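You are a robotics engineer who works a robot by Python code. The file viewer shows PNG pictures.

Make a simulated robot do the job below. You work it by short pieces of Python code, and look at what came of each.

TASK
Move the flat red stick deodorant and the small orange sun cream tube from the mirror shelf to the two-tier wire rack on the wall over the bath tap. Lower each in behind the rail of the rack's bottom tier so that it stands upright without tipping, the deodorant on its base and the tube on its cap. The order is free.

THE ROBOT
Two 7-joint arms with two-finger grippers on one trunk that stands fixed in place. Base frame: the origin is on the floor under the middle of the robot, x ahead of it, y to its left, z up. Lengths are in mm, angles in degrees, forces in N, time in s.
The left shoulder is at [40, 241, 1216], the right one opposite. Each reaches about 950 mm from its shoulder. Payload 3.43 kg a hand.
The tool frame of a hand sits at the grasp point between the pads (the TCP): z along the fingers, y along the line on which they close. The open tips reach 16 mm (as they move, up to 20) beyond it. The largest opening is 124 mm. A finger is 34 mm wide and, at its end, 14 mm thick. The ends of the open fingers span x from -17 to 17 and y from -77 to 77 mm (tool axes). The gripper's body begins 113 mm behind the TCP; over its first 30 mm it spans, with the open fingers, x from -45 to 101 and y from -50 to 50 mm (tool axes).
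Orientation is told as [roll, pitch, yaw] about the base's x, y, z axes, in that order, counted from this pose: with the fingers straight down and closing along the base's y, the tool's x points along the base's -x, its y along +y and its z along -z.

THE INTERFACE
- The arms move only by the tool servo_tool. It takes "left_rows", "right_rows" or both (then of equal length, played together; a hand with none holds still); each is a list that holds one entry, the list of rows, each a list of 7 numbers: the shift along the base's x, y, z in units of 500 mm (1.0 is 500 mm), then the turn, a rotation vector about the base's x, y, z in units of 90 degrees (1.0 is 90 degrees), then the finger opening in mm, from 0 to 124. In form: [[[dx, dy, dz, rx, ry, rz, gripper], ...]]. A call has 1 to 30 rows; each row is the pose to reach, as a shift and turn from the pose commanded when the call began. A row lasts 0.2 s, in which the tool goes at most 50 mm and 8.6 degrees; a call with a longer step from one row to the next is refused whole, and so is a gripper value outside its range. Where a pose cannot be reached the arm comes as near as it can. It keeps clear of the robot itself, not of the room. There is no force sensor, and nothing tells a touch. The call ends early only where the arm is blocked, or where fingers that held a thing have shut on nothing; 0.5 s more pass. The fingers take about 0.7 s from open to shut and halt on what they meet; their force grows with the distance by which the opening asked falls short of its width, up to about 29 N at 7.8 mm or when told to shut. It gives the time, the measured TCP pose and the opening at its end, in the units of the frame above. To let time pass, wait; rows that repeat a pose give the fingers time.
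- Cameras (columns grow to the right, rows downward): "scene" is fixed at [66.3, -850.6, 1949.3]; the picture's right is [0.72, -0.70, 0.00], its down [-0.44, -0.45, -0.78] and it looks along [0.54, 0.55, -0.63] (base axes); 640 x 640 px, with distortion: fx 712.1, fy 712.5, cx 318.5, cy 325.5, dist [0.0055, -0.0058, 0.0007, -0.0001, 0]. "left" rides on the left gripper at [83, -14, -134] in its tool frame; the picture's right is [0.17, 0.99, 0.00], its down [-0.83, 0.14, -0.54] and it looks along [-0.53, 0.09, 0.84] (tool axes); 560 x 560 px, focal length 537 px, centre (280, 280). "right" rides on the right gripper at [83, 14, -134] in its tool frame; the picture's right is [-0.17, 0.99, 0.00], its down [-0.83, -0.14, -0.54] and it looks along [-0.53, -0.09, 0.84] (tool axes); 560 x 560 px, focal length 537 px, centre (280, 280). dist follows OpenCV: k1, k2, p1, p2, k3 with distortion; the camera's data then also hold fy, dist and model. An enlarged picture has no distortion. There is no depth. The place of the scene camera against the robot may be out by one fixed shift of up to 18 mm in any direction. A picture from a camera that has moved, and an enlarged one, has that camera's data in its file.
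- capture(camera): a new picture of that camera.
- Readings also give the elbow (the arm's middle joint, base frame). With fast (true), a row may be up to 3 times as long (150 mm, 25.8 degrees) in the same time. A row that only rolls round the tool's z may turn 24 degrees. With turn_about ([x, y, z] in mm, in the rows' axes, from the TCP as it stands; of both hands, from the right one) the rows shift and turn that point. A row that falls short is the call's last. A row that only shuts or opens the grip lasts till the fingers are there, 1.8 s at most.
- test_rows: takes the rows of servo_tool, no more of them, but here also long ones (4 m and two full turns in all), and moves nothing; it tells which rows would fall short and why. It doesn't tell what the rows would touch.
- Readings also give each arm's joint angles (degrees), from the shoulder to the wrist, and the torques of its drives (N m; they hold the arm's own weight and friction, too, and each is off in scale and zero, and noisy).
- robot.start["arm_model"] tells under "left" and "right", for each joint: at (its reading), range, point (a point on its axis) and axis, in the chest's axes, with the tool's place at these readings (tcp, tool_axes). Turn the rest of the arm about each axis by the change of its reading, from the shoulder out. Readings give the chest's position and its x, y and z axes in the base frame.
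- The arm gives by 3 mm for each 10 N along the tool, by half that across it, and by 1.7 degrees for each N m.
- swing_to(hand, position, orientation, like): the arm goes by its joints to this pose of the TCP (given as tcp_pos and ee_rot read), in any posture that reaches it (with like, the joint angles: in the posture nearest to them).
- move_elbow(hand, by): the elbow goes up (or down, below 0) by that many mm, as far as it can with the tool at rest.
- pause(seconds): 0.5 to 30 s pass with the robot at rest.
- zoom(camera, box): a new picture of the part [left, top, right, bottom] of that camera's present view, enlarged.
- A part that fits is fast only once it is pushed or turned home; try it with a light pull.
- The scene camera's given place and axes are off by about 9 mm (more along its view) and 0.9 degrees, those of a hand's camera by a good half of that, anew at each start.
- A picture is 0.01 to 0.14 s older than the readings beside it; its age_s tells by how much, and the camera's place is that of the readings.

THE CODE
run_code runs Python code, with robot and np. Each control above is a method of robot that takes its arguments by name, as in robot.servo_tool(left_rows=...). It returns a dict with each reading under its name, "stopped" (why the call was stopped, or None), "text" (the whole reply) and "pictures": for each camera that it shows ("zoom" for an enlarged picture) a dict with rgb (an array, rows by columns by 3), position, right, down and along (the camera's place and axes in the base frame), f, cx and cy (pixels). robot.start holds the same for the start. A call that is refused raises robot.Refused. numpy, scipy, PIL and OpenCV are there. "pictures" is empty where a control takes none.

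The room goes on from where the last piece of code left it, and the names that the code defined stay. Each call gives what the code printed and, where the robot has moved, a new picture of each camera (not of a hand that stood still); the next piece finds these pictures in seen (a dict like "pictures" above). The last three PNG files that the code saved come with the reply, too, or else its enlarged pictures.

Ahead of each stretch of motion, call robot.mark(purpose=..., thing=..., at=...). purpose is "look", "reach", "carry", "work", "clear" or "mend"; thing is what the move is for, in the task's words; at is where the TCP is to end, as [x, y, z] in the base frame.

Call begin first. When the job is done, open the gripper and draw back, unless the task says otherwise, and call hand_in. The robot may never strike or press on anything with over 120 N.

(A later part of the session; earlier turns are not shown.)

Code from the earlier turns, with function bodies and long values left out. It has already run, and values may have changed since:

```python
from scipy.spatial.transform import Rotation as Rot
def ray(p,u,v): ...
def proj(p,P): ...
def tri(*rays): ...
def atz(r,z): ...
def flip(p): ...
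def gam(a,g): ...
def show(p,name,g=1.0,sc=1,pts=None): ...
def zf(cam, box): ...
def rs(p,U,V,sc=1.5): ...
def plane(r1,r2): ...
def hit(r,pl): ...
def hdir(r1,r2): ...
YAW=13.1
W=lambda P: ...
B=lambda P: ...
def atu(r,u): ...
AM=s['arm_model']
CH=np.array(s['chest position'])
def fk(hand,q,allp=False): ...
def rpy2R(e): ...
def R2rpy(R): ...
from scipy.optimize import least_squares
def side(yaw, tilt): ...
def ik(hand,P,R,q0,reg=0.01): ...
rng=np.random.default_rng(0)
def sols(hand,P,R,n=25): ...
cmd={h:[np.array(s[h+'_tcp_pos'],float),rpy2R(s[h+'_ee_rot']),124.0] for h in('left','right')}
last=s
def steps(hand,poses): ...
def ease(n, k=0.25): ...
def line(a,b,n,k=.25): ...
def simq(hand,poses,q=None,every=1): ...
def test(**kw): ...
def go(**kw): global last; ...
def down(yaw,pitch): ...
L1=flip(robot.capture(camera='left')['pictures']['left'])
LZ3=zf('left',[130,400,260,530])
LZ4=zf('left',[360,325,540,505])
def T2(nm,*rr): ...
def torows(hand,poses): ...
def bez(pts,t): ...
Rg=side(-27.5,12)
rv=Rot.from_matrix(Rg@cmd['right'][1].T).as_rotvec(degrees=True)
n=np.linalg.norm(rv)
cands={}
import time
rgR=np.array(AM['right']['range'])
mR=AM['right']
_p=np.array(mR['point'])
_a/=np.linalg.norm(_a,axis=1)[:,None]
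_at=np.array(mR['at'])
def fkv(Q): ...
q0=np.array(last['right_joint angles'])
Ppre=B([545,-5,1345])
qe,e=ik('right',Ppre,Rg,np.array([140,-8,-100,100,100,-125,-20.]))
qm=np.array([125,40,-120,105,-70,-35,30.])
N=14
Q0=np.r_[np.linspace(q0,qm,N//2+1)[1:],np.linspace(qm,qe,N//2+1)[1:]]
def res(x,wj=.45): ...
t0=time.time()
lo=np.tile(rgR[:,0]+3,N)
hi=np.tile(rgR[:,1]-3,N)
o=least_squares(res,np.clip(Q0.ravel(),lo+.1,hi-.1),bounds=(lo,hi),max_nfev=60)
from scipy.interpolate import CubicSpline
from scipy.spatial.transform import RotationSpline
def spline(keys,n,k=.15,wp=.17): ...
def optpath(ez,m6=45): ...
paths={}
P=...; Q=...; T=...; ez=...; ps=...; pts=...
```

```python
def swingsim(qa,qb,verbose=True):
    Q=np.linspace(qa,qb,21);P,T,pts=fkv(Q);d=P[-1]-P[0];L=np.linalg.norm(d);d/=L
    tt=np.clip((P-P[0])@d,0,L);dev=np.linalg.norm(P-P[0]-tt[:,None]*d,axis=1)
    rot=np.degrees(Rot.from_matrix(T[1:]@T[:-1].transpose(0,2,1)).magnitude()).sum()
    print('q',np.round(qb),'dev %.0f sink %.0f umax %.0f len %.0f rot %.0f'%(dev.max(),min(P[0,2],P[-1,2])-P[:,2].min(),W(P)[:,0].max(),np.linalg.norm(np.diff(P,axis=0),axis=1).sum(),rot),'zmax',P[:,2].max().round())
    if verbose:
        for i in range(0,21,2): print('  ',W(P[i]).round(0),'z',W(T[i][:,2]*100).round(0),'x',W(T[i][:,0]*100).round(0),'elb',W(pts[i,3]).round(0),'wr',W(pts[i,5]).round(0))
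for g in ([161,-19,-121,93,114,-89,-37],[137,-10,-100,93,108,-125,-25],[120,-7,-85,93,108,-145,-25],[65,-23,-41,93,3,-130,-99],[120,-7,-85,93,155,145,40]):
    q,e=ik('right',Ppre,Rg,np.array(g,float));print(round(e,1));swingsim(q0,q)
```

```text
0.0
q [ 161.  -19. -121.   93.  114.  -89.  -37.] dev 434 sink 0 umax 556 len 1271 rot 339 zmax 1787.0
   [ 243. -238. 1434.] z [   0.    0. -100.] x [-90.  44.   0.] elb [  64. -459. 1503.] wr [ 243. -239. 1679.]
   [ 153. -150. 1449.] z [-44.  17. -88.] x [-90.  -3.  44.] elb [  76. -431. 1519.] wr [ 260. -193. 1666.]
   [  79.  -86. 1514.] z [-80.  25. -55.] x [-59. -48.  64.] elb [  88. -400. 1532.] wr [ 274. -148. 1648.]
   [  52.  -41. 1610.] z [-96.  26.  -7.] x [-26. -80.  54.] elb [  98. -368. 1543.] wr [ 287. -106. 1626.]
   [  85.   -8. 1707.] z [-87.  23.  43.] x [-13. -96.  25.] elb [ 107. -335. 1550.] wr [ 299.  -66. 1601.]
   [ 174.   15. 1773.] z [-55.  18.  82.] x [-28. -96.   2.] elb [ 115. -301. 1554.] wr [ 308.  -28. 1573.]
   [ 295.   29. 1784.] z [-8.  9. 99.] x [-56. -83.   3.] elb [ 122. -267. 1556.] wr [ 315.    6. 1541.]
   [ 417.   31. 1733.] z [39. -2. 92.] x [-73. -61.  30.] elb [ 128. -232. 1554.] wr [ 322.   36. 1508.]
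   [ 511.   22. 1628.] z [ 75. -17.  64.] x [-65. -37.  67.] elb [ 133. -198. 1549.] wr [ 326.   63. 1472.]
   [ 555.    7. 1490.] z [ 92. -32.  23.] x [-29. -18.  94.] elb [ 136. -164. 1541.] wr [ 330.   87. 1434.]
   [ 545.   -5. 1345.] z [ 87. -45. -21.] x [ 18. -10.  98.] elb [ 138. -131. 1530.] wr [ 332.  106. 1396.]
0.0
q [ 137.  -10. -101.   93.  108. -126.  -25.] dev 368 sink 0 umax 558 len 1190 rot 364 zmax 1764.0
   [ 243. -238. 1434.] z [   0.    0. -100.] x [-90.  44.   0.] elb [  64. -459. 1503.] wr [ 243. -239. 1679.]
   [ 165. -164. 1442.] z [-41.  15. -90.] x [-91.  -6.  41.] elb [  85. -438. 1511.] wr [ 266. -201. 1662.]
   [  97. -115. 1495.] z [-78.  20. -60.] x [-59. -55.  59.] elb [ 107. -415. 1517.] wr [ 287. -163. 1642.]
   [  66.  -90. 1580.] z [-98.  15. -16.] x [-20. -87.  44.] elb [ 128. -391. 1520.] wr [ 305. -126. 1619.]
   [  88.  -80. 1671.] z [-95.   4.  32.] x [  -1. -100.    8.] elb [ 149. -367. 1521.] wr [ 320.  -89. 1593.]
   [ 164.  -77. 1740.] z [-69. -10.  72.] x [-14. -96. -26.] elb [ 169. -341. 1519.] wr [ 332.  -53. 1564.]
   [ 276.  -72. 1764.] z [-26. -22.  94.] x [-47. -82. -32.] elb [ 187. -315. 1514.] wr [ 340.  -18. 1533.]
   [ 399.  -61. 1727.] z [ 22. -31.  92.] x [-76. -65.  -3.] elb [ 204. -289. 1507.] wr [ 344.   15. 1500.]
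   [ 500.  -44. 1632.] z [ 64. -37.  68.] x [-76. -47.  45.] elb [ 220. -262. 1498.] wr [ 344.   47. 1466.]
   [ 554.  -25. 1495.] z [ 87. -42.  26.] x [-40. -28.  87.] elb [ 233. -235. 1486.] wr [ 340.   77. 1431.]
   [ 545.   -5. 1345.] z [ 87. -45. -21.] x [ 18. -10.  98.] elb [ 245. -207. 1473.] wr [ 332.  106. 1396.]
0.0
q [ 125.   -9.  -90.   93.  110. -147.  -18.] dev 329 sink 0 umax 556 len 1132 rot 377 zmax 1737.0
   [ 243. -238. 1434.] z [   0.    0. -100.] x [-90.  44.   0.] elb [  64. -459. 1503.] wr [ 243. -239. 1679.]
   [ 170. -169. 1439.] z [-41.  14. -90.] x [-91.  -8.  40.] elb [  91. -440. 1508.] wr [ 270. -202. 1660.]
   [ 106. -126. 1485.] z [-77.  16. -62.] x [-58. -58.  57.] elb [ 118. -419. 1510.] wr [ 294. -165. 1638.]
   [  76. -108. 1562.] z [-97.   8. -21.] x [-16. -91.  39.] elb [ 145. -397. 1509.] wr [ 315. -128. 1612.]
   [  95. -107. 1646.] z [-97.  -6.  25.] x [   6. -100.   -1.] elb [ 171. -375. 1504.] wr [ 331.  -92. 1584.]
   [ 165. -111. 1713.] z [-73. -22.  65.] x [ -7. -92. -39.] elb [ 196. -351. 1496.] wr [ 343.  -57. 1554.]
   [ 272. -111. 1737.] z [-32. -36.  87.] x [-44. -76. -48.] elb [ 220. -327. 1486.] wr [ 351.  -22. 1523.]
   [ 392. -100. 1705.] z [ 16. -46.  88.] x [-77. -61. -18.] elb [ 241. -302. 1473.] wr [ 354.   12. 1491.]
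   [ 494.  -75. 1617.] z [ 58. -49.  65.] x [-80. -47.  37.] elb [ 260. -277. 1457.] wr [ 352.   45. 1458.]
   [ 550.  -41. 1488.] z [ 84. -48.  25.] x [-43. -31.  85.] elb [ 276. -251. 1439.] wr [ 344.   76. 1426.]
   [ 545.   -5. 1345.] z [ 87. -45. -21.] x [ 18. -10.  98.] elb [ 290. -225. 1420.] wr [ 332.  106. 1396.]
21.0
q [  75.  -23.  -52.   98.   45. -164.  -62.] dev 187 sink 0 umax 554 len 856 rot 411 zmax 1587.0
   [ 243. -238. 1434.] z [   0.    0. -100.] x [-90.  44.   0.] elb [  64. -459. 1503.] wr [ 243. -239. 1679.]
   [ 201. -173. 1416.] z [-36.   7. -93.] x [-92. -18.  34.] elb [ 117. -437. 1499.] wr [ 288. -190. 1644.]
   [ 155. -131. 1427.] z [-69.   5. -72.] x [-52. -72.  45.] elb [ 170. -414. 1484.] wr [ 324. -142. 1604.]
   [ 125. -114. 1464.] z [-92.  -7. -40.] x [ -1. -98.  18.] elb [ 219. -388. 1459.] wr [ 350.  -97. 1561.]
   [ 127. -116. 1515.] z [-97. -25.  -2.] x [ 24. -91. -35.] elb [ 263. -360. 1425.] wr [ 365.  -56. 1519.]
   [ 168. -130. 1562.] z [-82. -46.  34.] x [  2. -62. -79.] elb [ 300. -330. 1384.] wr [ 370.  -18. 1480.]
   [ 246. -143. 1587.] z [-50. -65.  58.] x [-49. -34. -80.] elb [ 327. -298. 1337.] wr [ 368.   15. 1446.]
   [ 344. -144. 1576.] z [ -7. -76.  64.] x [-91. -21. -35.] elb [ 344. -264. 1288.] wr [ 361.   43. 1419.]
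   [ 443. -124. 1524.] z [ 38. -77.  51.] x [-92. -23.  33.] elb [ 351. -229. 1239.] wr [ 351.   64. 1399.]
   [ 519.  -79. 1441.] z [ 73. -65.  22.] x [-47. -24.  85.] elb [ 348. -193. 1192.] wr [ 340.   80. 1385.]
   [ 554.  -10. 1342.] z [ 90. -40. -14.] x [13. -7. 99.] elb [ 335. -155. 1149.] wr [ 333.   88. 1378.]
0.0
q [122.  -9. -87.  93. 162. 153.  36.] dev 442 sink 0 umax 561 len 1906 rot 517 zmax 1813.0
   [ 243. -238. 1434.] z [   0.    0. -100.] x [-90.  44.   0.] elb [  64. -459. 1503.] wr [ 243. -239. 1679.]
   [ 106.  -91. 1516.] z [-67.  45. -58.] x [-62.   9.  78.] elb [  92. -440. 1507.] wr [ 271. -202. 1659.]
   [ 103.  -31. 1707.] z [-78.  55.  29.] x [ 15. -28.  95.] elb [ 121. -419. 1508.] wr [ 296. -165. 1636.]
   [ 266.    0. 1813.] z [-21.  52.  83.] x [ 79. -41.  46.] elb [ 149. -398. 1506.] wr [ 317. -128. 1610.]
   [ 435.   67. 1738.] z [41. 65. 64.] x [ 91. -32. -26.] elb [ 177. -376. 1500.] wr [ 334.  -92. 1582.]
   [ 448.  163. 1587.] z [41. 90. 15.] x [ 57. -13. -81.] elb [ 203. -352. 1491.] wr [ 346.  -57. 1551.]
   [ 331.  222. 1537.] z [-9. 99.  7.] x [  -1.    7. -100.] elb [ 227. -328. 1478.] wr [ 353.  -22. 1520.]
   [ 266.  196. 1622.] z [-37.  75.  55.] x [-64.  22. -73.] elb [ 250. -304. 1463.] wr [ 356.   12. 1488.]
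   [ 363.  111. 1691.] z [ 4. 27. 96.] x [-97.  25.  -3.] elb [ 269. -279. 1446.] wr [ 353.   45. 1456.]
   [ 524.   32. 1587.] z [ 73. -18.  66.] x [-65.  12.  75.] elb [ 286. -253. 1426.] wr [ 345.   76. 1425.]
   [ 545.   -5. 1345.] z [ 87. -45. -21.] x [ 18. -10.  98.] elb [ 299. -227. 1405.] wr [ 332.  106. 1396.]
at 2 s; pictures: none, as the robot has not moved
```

```python
def res3(x):
    qm,qe=x[:7],x[7:]
    Q=np.r_[np.linspace(q0,qm,11),np.linspace(qm,qe,6)[1:]];P,T,pts=fkv(Q);Pw=W(P)
    dr=Rot.from_matrix(T[1:]@T[:-1].transpose(0,2,1)).as_rotvec(degrees=True)
    return np.r_[(np.diff(P,axis=0)*.5).ravel(),dr.ravel(),.2*np.diff(Q,axis=0).ravel(),10*(P[-1]-Ppre),30*Rot.from_matrix(T[-1]@Rg.T).as_rotvec(degrees=True),3*np.maximum(0,qm[5]+m6),3*np.maximum(0,j5m-qm[4]),np.maximum(0,Pw[:11,0]-430),np.maximum(0,1280-Pw[:,2]),np.maximum(0,pts[10:,3,2]-ez)]
mids={}
for m6,j5m,ez in ((30,-40,1500),(30,0,1500),(30,0,1400),(20,20,1450)):
    oo=least_squares(res3,np.r_[[150,31,-134,135,-25,-46,0],[150,-15,-111,93,114,-99,-37]],bounds=(lo[:14],hi[:14]))
    qm=oo.x[:7];mids[(m6,j5m,ez)]=qm;print((m6,j5m,ez));swingsim(q0,qm)
    Pm,Tm=fk('right',qm)
    ps=line((Pm,Tm,124),(Ppre,Rg,88),12);simq('right',ps,qm,every=3)
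```

```text
(30, -40, 1500)
q [  93.    1. -111.   98.  -14. -161.   35.] dev 111 sink 0 umax 426 len 421 rot 241 zmax 1434.0
   [ 243. -238. 1434.] z [   0.    0. -100.] x [-90.  44.   0.] elb [  64. -459. 1503.] wr [ 243. -239. 1679.]
   [ 229. -203. 1403.] z [-30.   6. -95.] x [-94.  14.  30.] elb [ 105. -449. 1496.] wr [ 302. -219. 1637.]
   [ 213. -173. 1388.] z [-58.  10. -81.] x [-81. -18.  55.] elb [ 145. -438. 1484.] wr [ 354. -198. 1587.]
   [ 200. -148. 1387.] z [-80.  12. -59.] x [-56. -48.  67.] elb [ 184. -426. 1465.] wr [ 397. -176. 1531.]
   [ 198. -127. 1396.] z [-95.  11. -30.] x [-28. -73.  63.] elb [ 220. -412. 1442.] wr [ 430. -153. 1470.]
   [ 209. -109. 1410.] z [-100.    8.    2.] x [ -7. -90.  44.] elb [ 254. -398. 1413.] wr [ 453. -130. 1406.]
   [ 234.  -94. 1422.] z [-94.   5.  33.] x [  1. -98.  17.] elb [ 283. -382. 1380.] wr [ 465. -105. 1341.]
   [ 274.  -80. 1427.] z [-79.  -0.  61.] x [  -6. -100.   -7.] elb [ 307. -365. 1344.] wr [ 467.  -80. 1277.]
   [ 323.  -65. 1418.] z [-56.  -5.  83.] x [-25. -94. -22.] elb [ 326. -347. 1304.] wr [ 459.  -54. 1214.]
   [ 376.  -49. 1392.] z [-26.  -9.  96.] x [-50. -84. -22.] elb [ 339. -327. 1263.] wr [ 441.  -27. 1156.]
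   [ 426.  -31. 1347.] z [  5. -12.  99.] x [-71. -70.  -5.] elb [ 347. -306. 1221.] wr [ 414.   -0. 1104.]
0 tcp [ 429.  -30. 1347.] [  93.    1. -111.   99.  -13. -161.   33.] e0.0 elb [ 347. -307. 1224.] wr [ 408.   -1. 1104.]
3 tcp [ 459.  -24. 1346.] [  97.    3. -109.  115.    9. -156.   13.] e0.0 elb [ 343. -317. 1251.] wr [ 332.   -2. 1138.]
6 tcp [ 499.  -15. 1346.] [  94.   -0.  -88.  120.   44. -157.  -14.] e0.0 elb [ 348. -296. 1240.] wr [ 281.   32. 1244.]
9 tcp [ 536.   -7. 1345.] [  73.  -23.  -54.  102.   41. -164.  -59.] e2.1 elb [ 332. -154. 1138.] wr [ 313.   89. 1367.]
11 tcp [ 545.   -5. 1345.] [  75.  -23.  -52.   98.   45. -164.  -62.] e21.0 elb [ 335. -155. 1149.] wr [ 333.   88. 1378.]
(30, 0, 1500)
q [ 123.    4. -144.  110.   -1. -161.   45.] dev 130 sink 0 umax 433 len 463 rot 216 zmax 1437.0
   [ 243. -238. 1434.] z [   0.    0. -100.] x [-90.  44.   0.] elb [  64. -459. 1503.] wr [ 243. -239. 1679.]
   [ 220. -207. 1403.] z [-30.   5. -95.] x [-93.  19.  31.] elb [  91. -447. 1503.] wr [ 294. -219. 1636.]
   [ 196. -180. 1389.] z [-58.   9. -81.] x [-81.  -7.  58.] elb [ 117. -435. 1500.] wr [ 339. -201. 1587.]
   [ 179. -155. 1391.] z [-80.  13. -58.] x [-59. -32.  74.] elb [ 144. -422. 1495.] wr [ 376. -185. 1534.]
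   [ 175. -130. 1403.] z [-94.  17. -30.] x [-34. -54.  77.] elb [ 169. -409. 1487.] wr [ 405. -173. 1476.]
   [ 187. -107. 1420.] z [-97.  23.   1.] x [-16. -72.  68.] elb [ 194. -396. 1477.] wr [ 426. -162. 1417.]
   [ 217.  -85. 1433.] z [-91.  28.  31.] x [ -9. -85.  51.] elb [ 218. -382. 1464.] wr [ 439. -155. 1358.]
   [ 261.  -66. 1437.] z [-75.  34.  57.] x [-16. -92.  35.] elb [ 240. -367. 1450.] wr [ 444. -150. 1299.]
   [ 315.  -50. 1427.] z [-52.  40.  76.] x [-33. -91.  26.] elb [ 260. -353. 1433.] wr [ 442. -148. 1241.]
   [ 375.  -40. 1399.] z [-24.  44.  87.] x [-54. -80.  26.] elb [ 279. -337. 1415.] wr [ 433. -148. 1187.]
   [ 433.  -38. 1354.] z [ 6. 46. 89.] x [-73. -59.  35.] elb [ 295. -322. 1396.] wr [ 419. -151. 1137.]
0 tcp [ 435.  -38. 1354.] [ 124.    4. -144.  112.    1. -160.   44.] e0.0 elb [ 294. -321. 1398.] wr [ 412. -149. 1137.]
3 tcp [ 464.  -29. 1352.] [ 130.    2. -138.  127.   24. -149.   29.] e0.0 elb [ 273. -304. 1435.] wr [ 327. -113. 1166.]
6 tcp [ 501.  -18. 1349.] [ 138.   -1. -117.  127.   64. -129.    6.] e0.0 elb [ 240. -271. 1479.] wr [ 273.  -21. 1260.]
9 tcp [ 537.   -7. 1346.] [ 139.   -7. -103.  102.  100. -122.  -20.] e0.0 elb [ 237. -224. 1482.] wr [ 310.   83. 1371.]
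11 tcp [ 545.   -5. 1345.] [ 139.  -10. -102.   93.  109. -124.  -26.] e0.0 elb [ 240. -205. 1477.] wr [ 332.  106. 1396.]
(30, 0, 1400)
q [ 123.    4. -144.  110.   -1. -161.   45.] dev 130 sink 0 umax 433 len 463 rot 216 zmax 1437.0
   [ 243. -238. 1434.] z [   0.    0. -100.] x [-90.  44.   0.] elb [  64. -459. 1503.] wr [ 243. -239. 1679.]
   [ 220. -207. 1403.] z [-30.   5. -95.] x [-93.  19.  31.] elb [  91. -447. 1503.] wr [ 294. -219. 1636.]
   [ 196. -180. 1389.] z [-58.   9. -81.] x [-81.  -7.  58.] elb [ 117. -435. 1500.] wr [ 339. -201. 1587.]
   [ 179. -155. 1391.] z [-80.  13. -58.] x [-59. -32.  74.] elb [ 144. -422. 1495.] wr [ 376. -185. 1534.]
   [ 175. -130. 1403.] z [-94.  17. -30.] x [-34. -54.  77.] elb [ 169. -409. 1487.] wr [ 405. -173. 1476.]
   [ 187. -107. 1420.] z [-97.  23.   1.] x [-16. -72.  68.] elb [ 194. -396. 1477.] wr [ 426. -162. 1417.]
   [ 217.  -85. 1433.] z [-91.  28.  31.] x [ -9. -85.  51.] elb [ 218. -382. 1464.] wr [ 439. -155. 1358.]
   [ 261.  -66. 1437.] z [-75.  34.  57.] x [-16. -92.  35.] elb [ 240. -367. 1450.] wr [ 444. -150. 1299.]
   [ 315.  -50. 1427.] z [-52.  40.  76.] x [-33. -91.  26.] elb [ 260. -353. 1433.] wr [ 442. -148. 1241.]
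   [ 375.  -40. 1399.] z [-24.  44.  87.] x [-54. -80.  26.] elb [ 279. -337. 1415.] wr [ 433. -148. 1187.]
   [ 433.  -38. 1354.] z [ 6. 46. 89.] x [-73. -59.  35.] elb [ 295. -322. 1396.] wr [ 419. -151. 1137.]
0 tcp [ 435.  -38. 1354.] [ 124.    4. -144.  112.    1. -160.   44.] e0.0 elb [ 294. -321. 1398.] wr [ 412. -149. 1137.]
3 tcp [ 464.  -29. 1352.] [ 130.    2. -138.  127.   24. -149.   29.] e0.0 elb [ 273. -304. 1435.] wr [ 327. -113. 1166.]
6 tcp [ 501.  -18. 1349.] [ 138.   -1. -117.  127.   64. -129.    6.] e0.0 elb [ 240. -271. 1479.] wr [ 273.  -21. 1260.]
9 tcp [ 537.   -7. 1346.] [ 139.   -7. -103.  102.  100. -122.  -20.] e0.0 elb [ 237. -224. 1482.] wr [ 310.   83. 1371.]
11 tcp [ 545.   -5. 1345.] [ 139.  -10. -102.   93.  109. -124.  -26.] e0.0 elb [ 240. -205. 1477.] wr [ 332.  106. 1396.]
(20, 20, 1450)
q [ 133.   -1. -144.  116.   16. -161.   54.] dev 166 sink 0 umax 436 len 541 rot 222 zmax 1478.0
   [ 243. -238. 1434.] z [   0.    0. -100.] x [-90.  44.   0.] elb [  64. -459. 1503.] wr [ 243. -239. 1679.]
   [ 210. -201. 1406.] z [-32.   4. -95.] x [-93.  18.  32.] elb [  87. -444. 1507.] wr [ 287. -210. 1638.]
   [ 177. -169. 1397.] z [-61.   7. -79.] x [-80.  -7.  60.] elb [ 111. -428. 1508.] wr [ 326. -186. 1591.]
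   [ 154. -140. 1406.] z [-83.  10. -55.] x [-55. -30.  78.] elb [ 134. -411. 1507.] wr [ 357. -165. 1540.]
   [ 147. -112. 1426.] z [-96.  14. -25.] x [-29. -50.  82.] elb [ 156. -394. 1504.] wr [ 382. -147. 1487.]
   [ 160.  -84. 1451.] z [-98.  20.   8.] x [ -8. -68.  73.] elb [ 178. -376. 1499.] wr [ 399. -134. 1432.]
   [ 193.  -57. 1470.] z [-88.  28.  38.] x [ -1. -82.  58.] elb [ 199. -358. 1492.] wr [ 409. -125. 1376.]
   [ 244.  -34. 1478.] z [-69.  35.  63.] x [ -7. -90.  42.] elb [ 218. -339. 1483.] wr [ 412. -120. 1322.]
   [ 306.  -16. 1467.] z [-42.  42.  80.] x [-24. -91.  34.] elb [ 237. -321. 1472.] wr [ 410. -118. 1270.]
   [ 373.   -8. 1437.] z [-12.  46.  88.] x [-46. -81.  36.] elb [ 253. -302. 1459.] wr [ 402. -120. 1222.]
   [ 436.  -12. 1390.] z [19. 46. 87.] x [-65. -60.  46.] elb [ 268. -283. 1446.] wr [ 390. -125. 1177.]
0 tcp [ 438.  -12. 1389.] [ 133.   -1. -144.  117.   18. -160.   53.] e0.0 elb [ 266. -281. 1449.] wr [ 384. -124. 1178.]
3 tcp [ 466.  -10. 1377.] [ 143.   -5. -138.  129.   40. -144.   40.] e0.0 elb [ 228. -249. 1491.] wr [ 310.  -92. 1207.]
6 tcp [ 502.   -8. 1362.] [ 153.   -6. -122.  126.   67. -111.    9.] e0.0 elb [ 173. -218. 1530.] wr [ 269.   -9. 1288.]
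9 tcp [ 537.   -5. 1348.] [ 150.  -11. -111.  102.  102. -105.  -24.] e0.0 elb [ 186. -191. 1518.] wr [ 311.   85. 1377.]
11 tcp [ 545.   -5. 1345.] [ 149.  -13. -111.   93.  110. -107.  -31.] e0.0 elb [ 194. -177. 1510.] wr [ 332.  106. 1396.]
at 2 s; pictures: none, as the robot has not moved
```

```python
def res4(x):
    qm,qe=x[:7],x[7:]
    Q=np.r_[np.linspace(q0,qm,13),np.linspace(qm,qe,6)[1:]];P,T,pts=fkv(Q);Pw=W(P)
    dr=Rot.from_matrix(T[1:]@T[:-1].transpose(0,2,1)).as_rotvec(degrees=True)
    return np.r_[(np.diff(P,axis=0)*.4).ravel(),dr.ravel(),.2*np.diff(Q,axis=0).ravel(),10*(P[-1]-Ppre),30*Rot.from_matrix(T[-1]@Rg.T).as_rotvec(degrees=True),5*np.maximum(0,qm[5]+m6),5*np.maximum(0,j5m-qm[4]),np.maximum(0,Pw[:13,0]-450),np.maximum(0,1200-Pw[:,2]),np.maximum(0,pts[12:,3,2]-ez),1000*np.maximum(0,T[12][2,2]-up),300*T[12][2,1]]
mids={}
for m6,j5m,ez,up in ((30,-40,1560,.1),(30,0,1560,.1),(30,-20,1480,.25),(30,-40,1560,.3)):
    oo=least_squares(res4,np.r_[[150,31,-134,135,-25,-46,0],[150,-15,-111,93,114,-99,-37]],bounds=(lo[:14],hi[:14]))
    qm=oo.x[:7];mids[(m6,j5m,ez,up)]=qm;print((m6,j5m,ez,up));swingsim(q0,qm)
    Pm,Tm=fk('right',qm)
    ps=line((Pm,Tm,124),(Ppre,Rg,88),12);simq('right',ps,qm,every=3)
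```

```text
(30, -40, 1560, 0.1)
q [ 149.   27. -133.  130.  -41.  -45.   14.] dev 241 sink 0 umax 443 len 714 rot 192 zmax 1547.0
   [ 243. -238. 1434.] z [   0.    0. -100.] x [-90.  44.   0.] elb [  64. -459. 1503.] wr [ 243. -239. 1679.]
   [ 191. -187. 1417.] z [-30.  15. -94.] x [-91.  24.  33.] elb [  72. -456. 1503.] wr [ 265. -225. 1647.]
   [ 146. -141. 1424.] z [-56.  29. -77.] x [-80.   3.  60.] elb [  79. -453. 1503.] wr [ 284. -213. 1614.]
   [ 119.  -98. 1452.] z [-74.  43. -51.] x [-63. -17.  76.] elb [  87. -450. 1503.] wr [ 300. -203. 1578.]
   [ 117.  -59. 1490.] z [-80.  56. -21.] x [-46. -35.  82.] elb [  95. -446. 1502.] wr [ 313. -196. 1542.]
   [ 144.  -25. 1525.] z [-73.  68.   8.] x [-35. -47.  81.] elb [ 102. -443. 1501.] wr [ 323. -192. 1505.]
   [ 197.    2. 1545.] z [-54.  78.  31.] x [-30. -53.  80.] elb [ 110. -440. 1500.] wr [ 329. -189. 1468.]
   [ 266.   21. 1541.] z [-27.  86.  44.] x [-29. -51.  81.] elb [ 117. -437. 1499.] wr [ 331. -189. 1432.]
   [ 339.   29. 1506.] z [ 4. 89. 45.] x [-27. -42.  87.] elb [ 124. -434. 1498.] wr [ 330. -190. 1396.]
   [ 402.   25. 1442.] z [32. 89. 32.] x [-20. -27.  94.] elb [ 131. -431. 1496.] wr [ 325. -193. 1362.]
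   [ 443.   11. 1355.] z [51. 85. 10.] x [-5. -9. 99.] elb [ 138. -427. 1495.] wr [ 317. -198. 1330.]
0 tcp [ 445.   11. 1355.] [ 150.   26. -134.  130.  -37.  -46.   13.] e0.0 elb [ 135. -422. 1500.] wr [ 313. -194. 1331.]
3 tcp [ 471.    6. 1352.] [ 166.   10. -137.  134.    6.  -56.    7.] e0.0 elb [  85. -308. 1563.] wr [ 270. -134. 1347.]
6 tcp [ 505.    1. 1349.] [ 170.   -3. -126.  124.   63.  -60.  -18.] e0.0 elb [  74. -216. 1571.] wr [ 263.  -26. 1371.]
9 tcp [ 537.   -4. 1346.] [ 169.  -19. -125.  101.  108.  -74.  -37.] e0.0 elb [  98. -124. 1544.] wr [ 313.   82. 1392.]
11 tcp [ 545.   -5. 1345.] [ 167.  -23. -126.   93.  117.  -79.  -41.] e0.0 elb [ 110. -104. 1531.] wr [ 332.  106. 1396.]
(30, 0, 1560, 0.1)
q [ 161.    3. -144.  141.   -1.  -80.   21.] dev 290 sink 0 umax 439 len 820 rot 223 zmax 1515.0
   [ 243. -238. 1434.] z [   0.    0. -100.] x [-90.  44.   0.] elb [  64. -459. 1503.] wr [ 243. -239. 1679.]
   [ 182. -182. 1411.] z [-33.   8. -94.] x [-92.  20.  34.] elb [  72. -443. 1512.] wr [ 263. -200. 1641.]
   [ 124. -133. 1413.] z [-64.  15. -76.] x [-77.  -1.  64.] elb [  80. -425. 1521.] wr [ 280. -169. 1598.]
   [  85.  -87. 1436.] z [-85.  24. -48.] x [-52. -19.  83.] elb [  87. -407. 1529.] wr [ 292. -145. 1553.]
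   [  74.  -39. 1471.] z [-92.  36. -15.] x [-28. -35.  90.] elb [  94. -389. 1535.] wr [ 300. -128. 1507.]
   [  97.    8. 1501.] z [-84.  51.  17.] x [-11. -47.  88.] elb [ 100. -371. 1541.] wr [ 303. -118. 1461.]
   [ 151.   51. 1515.] z [-62.  68.  40.] x [ -6. -55.  83.] elb [ 106. -352. 1546.] wr [ 302. -115. 1416.]
   [ 227.   80. 1501.] z [-29.  81.  52.] x [ -9. -56.  82.] elb [ 111. -333. 1549.] wr [ 297. -118. 1374.]
   [ 311.   86. 1456.] z [ 9. 87. 49.] x [-14. -48.  87.] elb [ 115. -314. 1552.] wr [ 288. -126. 1336.]
   [ 386.   63. 1386.] z [46. 82. 34.] x [-16. -30.  94.] elb [ 119. -294. 1554.] wr [ 275. -139. 1302.]
   [ 439.   10. 1299.] z [74. 67. 10.] x [-8. -7. 99.] elb [ 123. -275. 1555.] wr [ 258. -154. 1274.]
0 tcp [ 441.    9. 1300.] [ 162.    2. -143.  141.    1.  -80.   20.] e0.0 elb [ 120. -271. 1556.] wr [ 256. -150. 1276.]
3 tcp [ 468.    5. 1312.] [ 170.   -4. -135.  137.   30.  -70.   12.] e0.0 elb [  78. -215. 1570.] wr [ 243.  -90. 1307.]
6 tcp [ 504.    1. 1327.] [ 170.   -9. -124.  122.   73.  -67.  -16.] e0.0 elb [  81. -181. 1565.] wr [ 260.    1. 1349.]
9 tcp [ 537.   -4. 1342.] [ 168.  -19. -124.  100.  109.  -77.  -36.] e0.0 elb [ 104. -122. 1541.] wr [ 314.   87. 1387.]
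11 tcp [ 545.   -5. 1345.] [ 166.  -22. -125.   93.  116.  -81.  -40.] e0.0 elb [ 114. -108. 1531.] wr [ 332.  106. 1396.]
(30, -20, 1480, 0.25)
q [ 142.   14. -144.  138.  -20.  -86.   13.] dev 219 sink 0 umax 433 len 698 rot 217 zmax 1487.0
   [ 243. -238. 1434.] z [   0.    0. -100.] x [-90.  44.   0.] elb [  64. -459. 1503.] wr [ 243. -239. 1679.]
   [ 196. -193. 1404.] z [-33.   9. -94.] x [-92.  20.  34.] elb [  79. -451. 1505.] wr [ 276. -214. 1635.]
   [ 151. -154. 1399.] z [-62.  17. -76.] x [-78.  -4.  63.] elb [  94. -442. 1505.] wr [ 303. -195. 1586.]
   [ 120. -117. 1415.] z [-83.  25. -49.] x [-55. -25.  80.] elb [ 109. -433. 1505.] wr [ 324. -180. 1535.]
   [ 113.  -82. 1444.] z [-92.  36. -16.] x [-32. -43.  85.] elb [ 123. -424. 1504.] wr [ 338. -169. 1483.]
   [ 134.  -47. 1472.] z [-86.  48.  17.] x [-16. -58.  80.] elb [ 138. -415. 1503.] wr [ 345. -163. 1431.]
   [ 181.  -15. 1487.] z [-67.  60.  44.] x [-11. -66.  74.] elb [ 152. -406. 1500.] wr [ 345. -162. 1380.]
   [ 248.   10. 1478.] z [-37.  71.  60.] x [-15. -68.  72.] elb [ 165. -397. 1497.] wr [ 339. -164. 1332.]
   [ 321.   24. 1438.] z [-2. 79. 62.] x [-21. -60.  77.] elb [ 179. -388. 1493.] wr [ 327. -169. 1287.]
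   [ 387.   21. 1369.] z [32. 81. 49.] x [-23. -44.  87.] elb [ 192. -378. 1488.] wr [ 309. -178. 1248.]
   [ 433.   -1. 1276.] z [59. 76. 25.] x [-16. -20.  97.] elb [ 204. -369. 1483.] wr [ 287. -188. 1214.]
0 tcp [ 435.   -1. 1278.] [ 142.   14. -143.  139.  -18.  -86.   12.] e0.0 elb [ 202. -367. 1485.] wr [ 284. -185. 1217.]
3 tcp [ 464.   -2. 1295.] [ 151.    7. -133.  140.   21.  -86.    5.] e0.0 elb [ 170. -311. 1526.] wr [ 253. -122. 1263.]
6 tcp [ 501.   -4. 1318.] [ 164.   -6. -124.  127.   66.  -76.   -9.] e0.0 elb [ 113. -211. 1558.] wr [ 257.  -18. 1326.]
9 tcp [ 537.   -5. 1340.] [ 164.  -17. -121.  101.  106.  -82.  -33.] e0.0 elb [ 121. -141. 1541.] wr [ 312.   84. 1384.]
11 tcp [ 545.   -5. 1345.] [ 163.  -20. -122.   93.  114.  -87.  -38.] e0.0 elb [ 131. -124. 1531.] wr [ 332.  106. 1396.]
(30, -40, 1560, 0.3)
q [ 138.   31. -127.  130.  -41.  -54.    9.] dev 219 sink 0 umax 446 len 681 rot 198 zmax 1550.0
   [ 243. -238. 1434.] z [   0.    0. -100.] x [-90.  44.   0.] elb [  64. -459. 1503.] wr [ 243. -239. 1679.]
   [ 195. -192. 1414.] z [-30.  15. -94.] x [-92.  21.  33.] elb [  76. -460. 1499.] wr [ 269. -229. 1644.]
   [ 152. -150. 1420.] z [-57.  29. -77.] x [-80.  -3.  59.] elb [  88. -460. 1495.] wr [ 293. -221. 1608.]
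   [ 125. -113. 1447.] z [-76.  41. -50.] x [-62. -25.  74.] elb [  99. -460. 1490.] wr [ 312. -215. 1569.]
   [ 123.  -82. 1486.] z [-83.  52. -18.] x [-45. -45.  77.] elb [ 111. -460. 1485.] wr [ 327. -209. 1530.]
   [ 148.  -54. 1523.] z [-77.  62.  14.] x [-33. -58.  74.] elb [ 122. -460. 1479.] wr [ 338. -206. 1489.]
   [ 199.  -32. 1547.] z [-60.  70.  40.] x [-30. -65.  70.] elb [ 133. -460. 1473.] wr [ 345. -203. 1449.]
   [ 266.  -16. 1547.] z [-33.  76.  56.] x [-31. -65.  70.] elb [ 144. -461. 1466.] wr [ 347. -202. 1409.]
   [ 339.   -5. 1516.] z [-2. 80. 60.] x [-32. -57.  76.] elb [ 154. -461. 1459.] wr [ 345. -201. 1370.]
   [ 403.   -0. 1456.] z [26. 82. 50.] x [-27. -44.  86.] elb [ 164. -461. 1452.] wr [ 338. -202. 1332.]
   [ 446.   -2. 1371.] z [48. 82. 30.] x [-15. -26.  95.] elb [ 174. -461. 1444.] wr [ 328. -203. 1297.]
0 tcp [ 448.   -2. 1371.] [ 139.   31. -127.  130.  -37.  -55.    7.] e0.0 elb [ 172. -458. 1449.] wr [ 324. -200. 1298.]
3 tcp [ 474.   -3. 1364.] [ 152.   19. -128.  135.   10.  -67.   -5.] e0.0 elb [ 145. -377. 1519.] wr [ 276. -141. 1322.]
6 tcp [ 507.   -4. 1355.] [ 167.   -2. -125.  125.   61.  -68.  -12.] e0.0 elb [  92. -229. 1567.] wr [ 263.  -31. 1359.]
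9 tcp [ 538.   -5. 1347.] [ 167.  -18. -124.  101.  106.  -77.  -35.] e0.0 elb [ 105. -131. 1544.] wr [ 312.   81. 1390.]
11 tcp [ 545.   -5. 1345.] [ 166.  -22. -124.   93.  116.  -82.  -39.] e0.0 elb [ 118. -111. 1532.] wr [ 332.  106. 1396.]
at 2 s; pictures: none, as the robot has not moved
```

```python
def skewv(a): return np.array([[0,-a[2],a[1]],[a[2],0,-a[0]],[-a[1],a[0],0]])
_K=[skewv(a) for a in _a];_K2=[k@k for k in _K];_T0=np.array(mR['tool_axes']).T;_tcp=np.array(mR['tcp'])
def fkj(Q):
    n=len(Q);R=np.tile(np.eye(3),(n,1,1));t=np.zeros((n,3));pts=[];ax=[]
    for i in range(7):
        pts.append(R@_p[i]+t+CH);ax.append(R@_a[i])
        th=np.radians(Q[:,i]-_at[i])[:,None,None]
        Ri=np.eye(3)+np.sin(th)*_K[i]+(1-np.cos(th))*_K2[i]
        t=t+np.einsum('nij,nj->ni',R,_p[i]-Ri@_p[i]);R=R@Ri
    P=R@_tcp+t+CH;pts=np.stack(pts,1);ax=np.stack(ax,1)
    J=np.concatenate([np.cross(ax,P[:,None]-pts)/300,ax],2).transpose(0,2,1)
    return P,R@_T0,J,pts
def simbatch(q,PP,RR,bias=0.0):
    # PP (n,m,3), RR (n,m,3,3)
    n,m=PP.shape[:2];Q=np.tile(q,(n,1)).astype(float);out=[]
    mid=rgR.mean(1);hw=(rgR[:,1]-rgR[:,0])/2
    for k in range(m):
        for it in range(2):
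            P,T,J,_=fkj(Q)
            E=RR[:,k]@T.transpose(0,2,1)
            e=np.c_[(PP[:,k]-P)/300,.5*np.stack([E[:,2,1]-E[:,1,2],E[:,0,2]-E[:,2,0],E[:,1,0]-E[:,0,1]],1)]
            Jp=J.transpose(0,2,1)@np.linalg.inv(J@J.transpose(0,2,1)+1e-4*np.eye(6))
            x=(Q-mid)/hw;g=-bias*np.sign(x)*np.maximum(0,np.abs(x)-.75)
            dq=np.einsum('nij,nj->ni',Jp,e-np.einsum('nij,nj->ni',J,g))+g
            Q=Q+np.degrees(dq)
        out.append(Q.copy())
    return np.stack(out,1)
def eul(y,t,r):
    return (Rot.from_euler('ZY',np.stack([y+YAW,t],-1).reshape(-1,2),degrees=True)*Rot.from_matrix(side(-YAW,0))*Rot.from_euler('z',np.reshape(r,(-1,1)),degrees=True)).as_matrix()
M=44;ts=np.linspace(0,1,M+1)[1:]
from math import comb
Bz=np.stack([comb(4,i)*ts**i*(1-ts)**(4-i) for i in range(5)],1)
rvB=rv*(179-360)/179
rvB=Rot.from_matrix(Rg@cmd['right'][1].T).as_rotvec(degrees=True);nn=np.linalg.norm(rvB);rvB=rvB*(nn-360)/nn
def mk(X):
    n=len(X);lin=np.linspace(0,1,5)[None,:,None]
    CP=cmd['right'][0]+lin*(Ppre-cmd['right'][0])+np.zeros((n,1,1));CR=lin*rvB+np.zeros((n,1,1))
    CP[:,1:4]+=X[:,:9].reshape(n,3,3)*3;CR[:,1:4]+=X[:,9:].reshape(n,3,3)
    PP=Bz@CP;RV=Bz@CR
    RR=(Rot.from_rotvec(RV.reshape(-1,3),degrees=True).as_matrix()@cmd['right'][1]).reshape(n,M,3,3)
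    return PP,RR
def cost(X):
    PP,RR=mk(X);Q=simbatch(q0,PP,RR,.03)
    dp=np.linalg.norm(np.diff(PP,axis=1),axis=2)
    dr=np.degrees(np.arccos(np.clip((np.einsum('nmij,nmij->nm',RR[:,1:],RR[:,:-1])-1)/2,-1,1)))
    Pw=W(PP)
    c=np.sqrt(((dp*.3)**2+dr**2).sum(1)*M)
    c+=5*np.maximum(0,Q[:,:,5].max(1)+35)+3*np.maximum(0,20-Q[:,-1,4])
    c+=3*np.maximum(0,np.maximum(Q-rgR[:,1]+3,rgR[:,0]+3-Q)).max(1).sum(1)
    c+=np.maximum(0,Pw[:,:34,0].max(1)-480)+np.maximum(0,Pw[:,:,0].max(1)-546)*2+np.maximum(0,1150-Pw[:,:,2].min(1))+np.maximum(0,Pw[:,15:,2].max(1)-1400)
    return c
mu=np.zeros(18);C=np.eye(18)*45**2;t0=time.time()
for it in range(45):
    X=rng.multivariate_normal(mu,C,400);c=cost(X);e=X[np.argsort(c)[:50]]
    C=.6*C+.4*((e-mu).T@(e-mu)/50);mu=e.mean(0)
print(time.time()-t0,c.min(),cost(mu[None]))
PP,RR=mk(mu[None])
keys=[cmd['right']]+[(PP[0,i],RR[0,i],124-36*(i+1)/M) for i in range(M)]
ps=spline(keys,30,.05)
print(steps('right',ps).sum(0),steps('right',ps).max(0));simq('right',ps,every=2);test(right=ps)
```

```text
4.285466909408569 268.175944330975 [268.1]
[398.1 244.2] [15.5  8.6]
0 tcp [ 247. -236. 1434.] [ 157.   35. -100.   91. -138. -161.  152.] e0.0 elb [  67. -455. 1505.] wr [ 256. -241. 1679.]
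2 tcp [ 272. -218. 1432.] [ 155.   30. -110.   82. -126. -162.  154.] e0.0 elb [  95. -432. 1511.] wr [ 335. -259. 1665.]
4 tcp [ 297. -201. 1428.] [ 149.   28. -115.   75. -115. -161.  157.] e0.0 elb [ 131. -427. 1499.] wr [ 403. -286. 1632.]
6 tcp [ 323. -185. 1422.] [ 142.   28. -116.   73. -115. -149.  152.] e0.0 elb [ 161. -439. 1473.] wr [ 453. -318. 1581.]
8 tcp [ 347. -168. 1414.] [ 138.   31. -119.   76. -117. -132.  140.] e0.0 elb [ 172. -459. 1448.] wr [ 479. -347. 1518.]
10 tcp [ 371. -152. 1404.] [ 136.   35. -124.   84. -118. -113.  123.] e0.0 elb [ 167. -483. 1427.] wr [ 480. -367. 1450.]
12 tcp [ 392. -135. 1393.] [ 135.   40. -128.   95. -117.  -92.  105.] e0.0 elb [ 151. -507. 1412.] wr [ 456. -372. 1388.]
14 tcp [ 412. -118. 1382.] [ 136.   45. -131.  108. -112.  -70.   83.] e0.0 elb [ 131. -526. 1400.] wr [ 414. -359. 1339.]
16 tcp [ 430. -100. 1372.] [ 135.   48. -129.  121.  -96.  -49.   54.] e0.0 elb [ 120. -540. 1387.] wr [ 365. -327. 1308.]
18 tcp [ 447.  -82. 1364.] [ 140.   44. -133.  132.  -53.  -47.   14.] e0.0 elb [ 123. -520. 1416.] wr [ 317. -277. 1293.]
20 tcp [ 464.  -64. 1357.] [ 146.   32. -133.  139.   -9.  -66.   -2.] e0.0 elb [ 139. -458. 1472.] wr [ 279. -211. 1294.]
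22 tcp [ 481.  -47. 1352.] [ 150.   18. -126.  138.   28.  -82.   -4.] e0.0 elb [ 151. -374. 1516.] wr [ 257. -135. 1308.]
24 tcp [ 500.  -31. 1348.] [ 157.    5. -121.  130.   59.  -86.   -6.] e0.0 elb [ 140. -283. 1546.] wr [ 256.  -54. 1332.]
26 tcp [ 520.  -17. 1346.] [ 159.   -6. -118.  116.   86.  -87.  -17.] e0.0 elb [ 136. -212. 1549.] wr [ 279.   25. 1361.]
28 tcp [ 541.   -6. 1345.] [ 157.  -15. -117.   97.  109.  -94.  -32.] e0.0 elb [ 155. -158. 1530.] wr [ 323.   95. 1391.]
29 tcp [ 545.   -5. 1345.] [ 157.  -17. -117.   93.  112.  -96.  -34.] e0.0 elb [ 159. -149. 1525.] wr [ 332.  106. 1396.]
every row is in reach
at 2 s; pictures: scene
```

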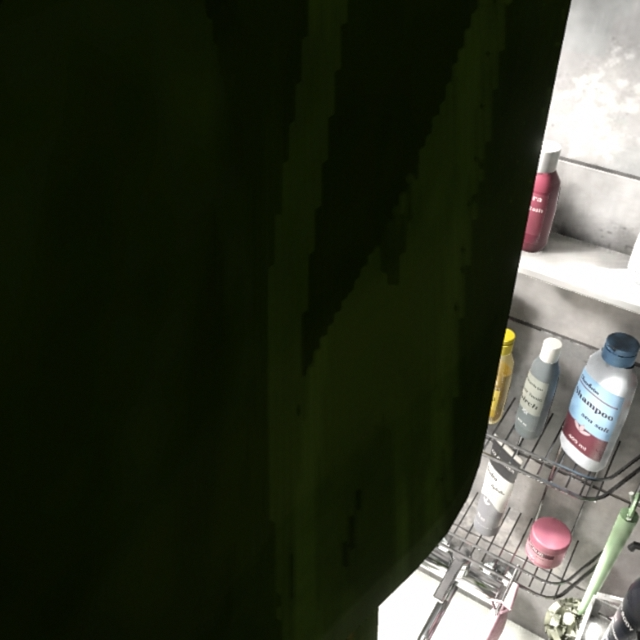

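```python
cost0=cost
def cost(X):
    PP,RR=mk(X);wr=W(PP-245*RR[:,:,:,2])
    return cost0(X)+np.maximum(0,wr[:,:,0].max(1)-415)+np.maximum(0,235-W(PP)[:,:,0].min(1))
C=np.eye(18)*15**2
for it in range(40):
    X=rng.multivariate_normal(mu,C,400);c=cost(X);e=X[np.argsort(c)[:50]]
    C=.6*C+.4*((e-mu).T@(e-mu)/50);mu=e.mean(0)
print(cost(mu[None]))
PP,RR=mk(mu[None])
keys=[cmd['right']]+[(PP[0,i],RR[0,i],124-36*(i+1)/M) for i in range(M)]
ps=spline(keys,30,.03)
print(steps('right',ps).sum(0),steps('right',ps).max(0));qq=simq('right',ps,every=2);test(right=ps)
more=[(B([650,-58,1315]),side(-27.5,12),88),(B([560,-20,1345]),side(-25,12),88),(B([470,-150,1300]),side(0,12),88),(B([480,-400,1150]),side(0,12),88),(B([530,-580,1050]),side(-5,12),88),(B([660,-597,1040]),side(-5,12),88),(B([660,-597,985]),side(-5,12),88)]
test(right=ps[1::2]+more)
simq('right',spline([ps[-1]]+more,60),qq,every=4)
```

```text
[268.4]
[407.9 242.3] [17.8  8.5]
0 tcp [ 247. -237. 1437.] [ 157.   35. -101.   89. -136. -161.  152.] e0.0 elb [  66. -455. 1506.] wr [ 262. -248. 1681.]
2 tcp [ 263. -230. 1442.] [ 155.   33. -110.   82. -124. -161.  154.] e0.0 elb [  84. -448. 1505.] wr [ 325. -287. 1672.]
4 tcp [ 281. -221. 1441.] [ 149.   35. -111.   78. -122. -152.  152.] e0.0 elb [ 110. -465. 1481.] wr [ 373. -333. 1639.]
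6 tcp [ 300. -212. 1435.] [ 143.   40. -111.   81. -127. -135.  141.] e0.0 elb [ 121. -494. 1448.] wr [ 403. -376. 1586.]
8 tcp [ 320. -202. 1424.] [ 138.   46. -112.   87. -132. -116.  125.] e0.0 elb [ 118. -524. 1413.] wr [ 414. -408. 1517.]
10 tcp [ 340. -190. 1410.] [ 133.   52. -114.   96. -133.  -96.  108.] e0.0 elb [ 108. -550. 1377.] wr [ 410. -423. 1442.]
12 tcp [ 362. -176. 1394.] [ 128.   57. -115.  106. -131.  -77.   88.] e0.0 elb [  98. -570. 1343.] wr [ 395. -417. 1367.]
14 tcp [ 386. -159. 1378.] [ 121.   60. -113.  117. -123.  -58.   64.] e0.0 elb [  95. -581. 1311.] wr [ 369. -391. 1303.]
16 tcp [ 411. -138. 1366.] [ 112.   61. -108.  127. -101.  -42.   29.] e0.0 elb [ 105. -585. 1283.] wr [ 338. -346. 1259.]
18 tcp [ 436. -115. 1357.] [ 113.   55. -110.  135.  -53.  -46.  -15.] e0.0 elb [ 135. -570. 1296.] wr [ 305. -287. 1242.]
20 tcp [ 461.  -91. 1353.] [ 116.   44. -110.  141.  -12.  -69.  -34.] e0.0 elb [ 186. -529. 1332.] wr [ 278. -218. 1251.]
22 tcp [ 484.  -68. 1351.] [ 117.   31. -102.  140.   23.  -94.  -37.] e0.0 elb [ 238. -467. 1361.] wr [ 263. -144. 1278.]
24 tcp [ 505.  -46. 1351.] [ 119.   17.  -94.  132.   55. -115.  -31.] e0.0 elb [ 274. -393. 1386.] wr [ 263.  -67. 1316.]
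26 tcp [ 524.  -27. 1350.] [ 125.    5.  -93.  118.   82. -128.  -24.] e0.0 elb [ 279. -316. 1423.] wr [ 282.   11. 1356.]
28 tcp [ 541.   -9. 1346.] [ 131.   -6.  -95.   99.  103. -134.  -22.] e0.0 elb [ 269. -239. 1448.] wr [ 319.   86. 1389.]
29 tcp [ 545.   -5. 1345.] [ 132.   -9.  -96.   93.  108. -135.  -22.] e0.0 elb [ 266. -217. 1450.] wr [ 332.  106. 1396.]
every row is in reach
right hand would fall short: row 19, 20 (row 19: joint 4 at its end (1 is at the shoulder); short by 245.0 mm and 0.0 degrees; another posture of the arm reaches the last pose)
0 tcp [ 547.   -6. 1344.] [ 131.   -9.  -96.   93.  108. -135.  -22.] e0.0 elb [ 267. -218. 1449.] wr [ 334.  105. 1395.]
4 tcp [ 586.  -26. 1332.] [ 125.   -7.  -96.   91.   99. -132.  -28.] e0.0 elb [ 289. -237. 1421.] wr [ 374.   84. 1383.]
8 tcp [ 648.  -57. 1315.] [ 119.   -5.  -97.   84.   85. -122.  -40.] e0.0 elb [ 310. -256. 1385.] wr [ 435.   53. 1366.]
12 tcp [ 599.  -32. 1334.] [ 124.   -6.  -96.   90.   95. -129.  -32.] e0.0 elb [ 292. -244. 1417.] wr [ 385.   75. 1385.]
16 tcp [ 515.  -24. 1350.] [ 133.   -1.  -93.  107.  105. -131.  -24.] e0.0 elb [ 254. -268. 1464.] wr [ 290.   58. 1401.]
20 tcp [ 478.  -80. 1331.] [ 127.   15.  -88.  128.   96. -126.  -30.] e0.0 elb [ 249. -374. 1435.] wr [ 241.  -44. 1382.]
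24 tcp [ 470. -161. 1295.] [ 114.   37.  -83.  142.   76. -111.  -52.] e0.0 elb [ 216. -499. 1344.] wr [ 230. -165. 1346.]
28 tcp [ 473. -237. 1254.] [ 89.  53. -65. 144.  65. -95. -79.] e9.9 elb [ 159. -568. 1223.] wr [ 243. -257. 1315.]
32 tcp [ 479. -310. 1209.] [  47.   55.  -30.  144.   57.  -87. -104.] e5.2 elb [  96. -569. 1085.] wr [ 244. -328. 1263.]
36 tcp [ 480. -388. 1158.] [  25.   66.  -18.  141.   44.  -65. -110.] e0.0 elb [   0. -588. 1088.] wr [ 241. -390. 1209.]
40 tcp [ 477. -476. 1100.] [  -3.   74.   -1.  132.   30.  -42. -112.] e0.0 elb [ -69. -592. 1111.] wr [ 237. -465. 1151.]
44 tcp [ 496. -553. 1058.] [  -4.   73.   -2.  118.   26.  -28. -119.] e0.0 elb [ -72. -590. 1105.] wr [ 257. -534. 1108.]
48 tcp [ 576. -592. 1054.] [  27.   67.  -28.  101.   39.  -25. -135.] e0.0 elb [   4. -588. 1087.] wr [ 337. -571. 1105.]
52 tcp [ 658. -597. 1044.] [  44.   56.  -41.   84.   46.  -23. -149.] e0.0 elb [  85. -567. 1073.] wr [ 419. -576. 1095.]
56 tcp [ 662. -597.  998.] [  41.   53.  -40.   80.   42.  -18. -151.] e0.0 elb [  90. -556. 1052.] wr [ 423. -576. 1049.]
59 tcp [ 660. -597.  985.] [  40.   52.  -40.   80.   41.  -16. -151.] e0.0 elb [  88. -554. 1047.] wr [ 421. -576. 1036.]
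at 2 s; pictures: scene
```

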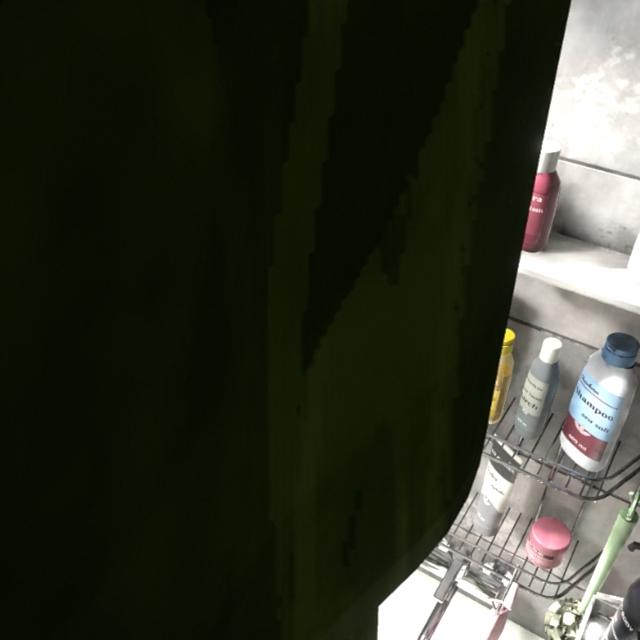

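```python
fl=lambda P:[round(float(x),1) for x in P]
robot.mark(purpose='reach',thing='flat red stick deodorant',at=fl(Ppre))
r=go(right=ps)
R1=robot.capture(camera='right')['pictures']['right'];show(R1,'a.png',.8,2)
L2=flip(robot.capture(camera='left')['pictures']['left']);show(L2,'b.png',.8,2)
```

```text
stopped None clock 8.7
right at [ 544.8   -6.5 1344.2] err [-0.2 -1.5 -0.8] rot err [0.1 0.  0.1] open 88.9 
 q [128.3, -9.0, -93.2, 93.8, 109.0, -140.8, -19.7] elbow [ 278.  -220.6 1436.3] tq [10.32, 7.58, 6.69, -4.38, -0.97, -0.89, -0.02]
at 9 s; pictures: scene, right, a.png, b.png
```

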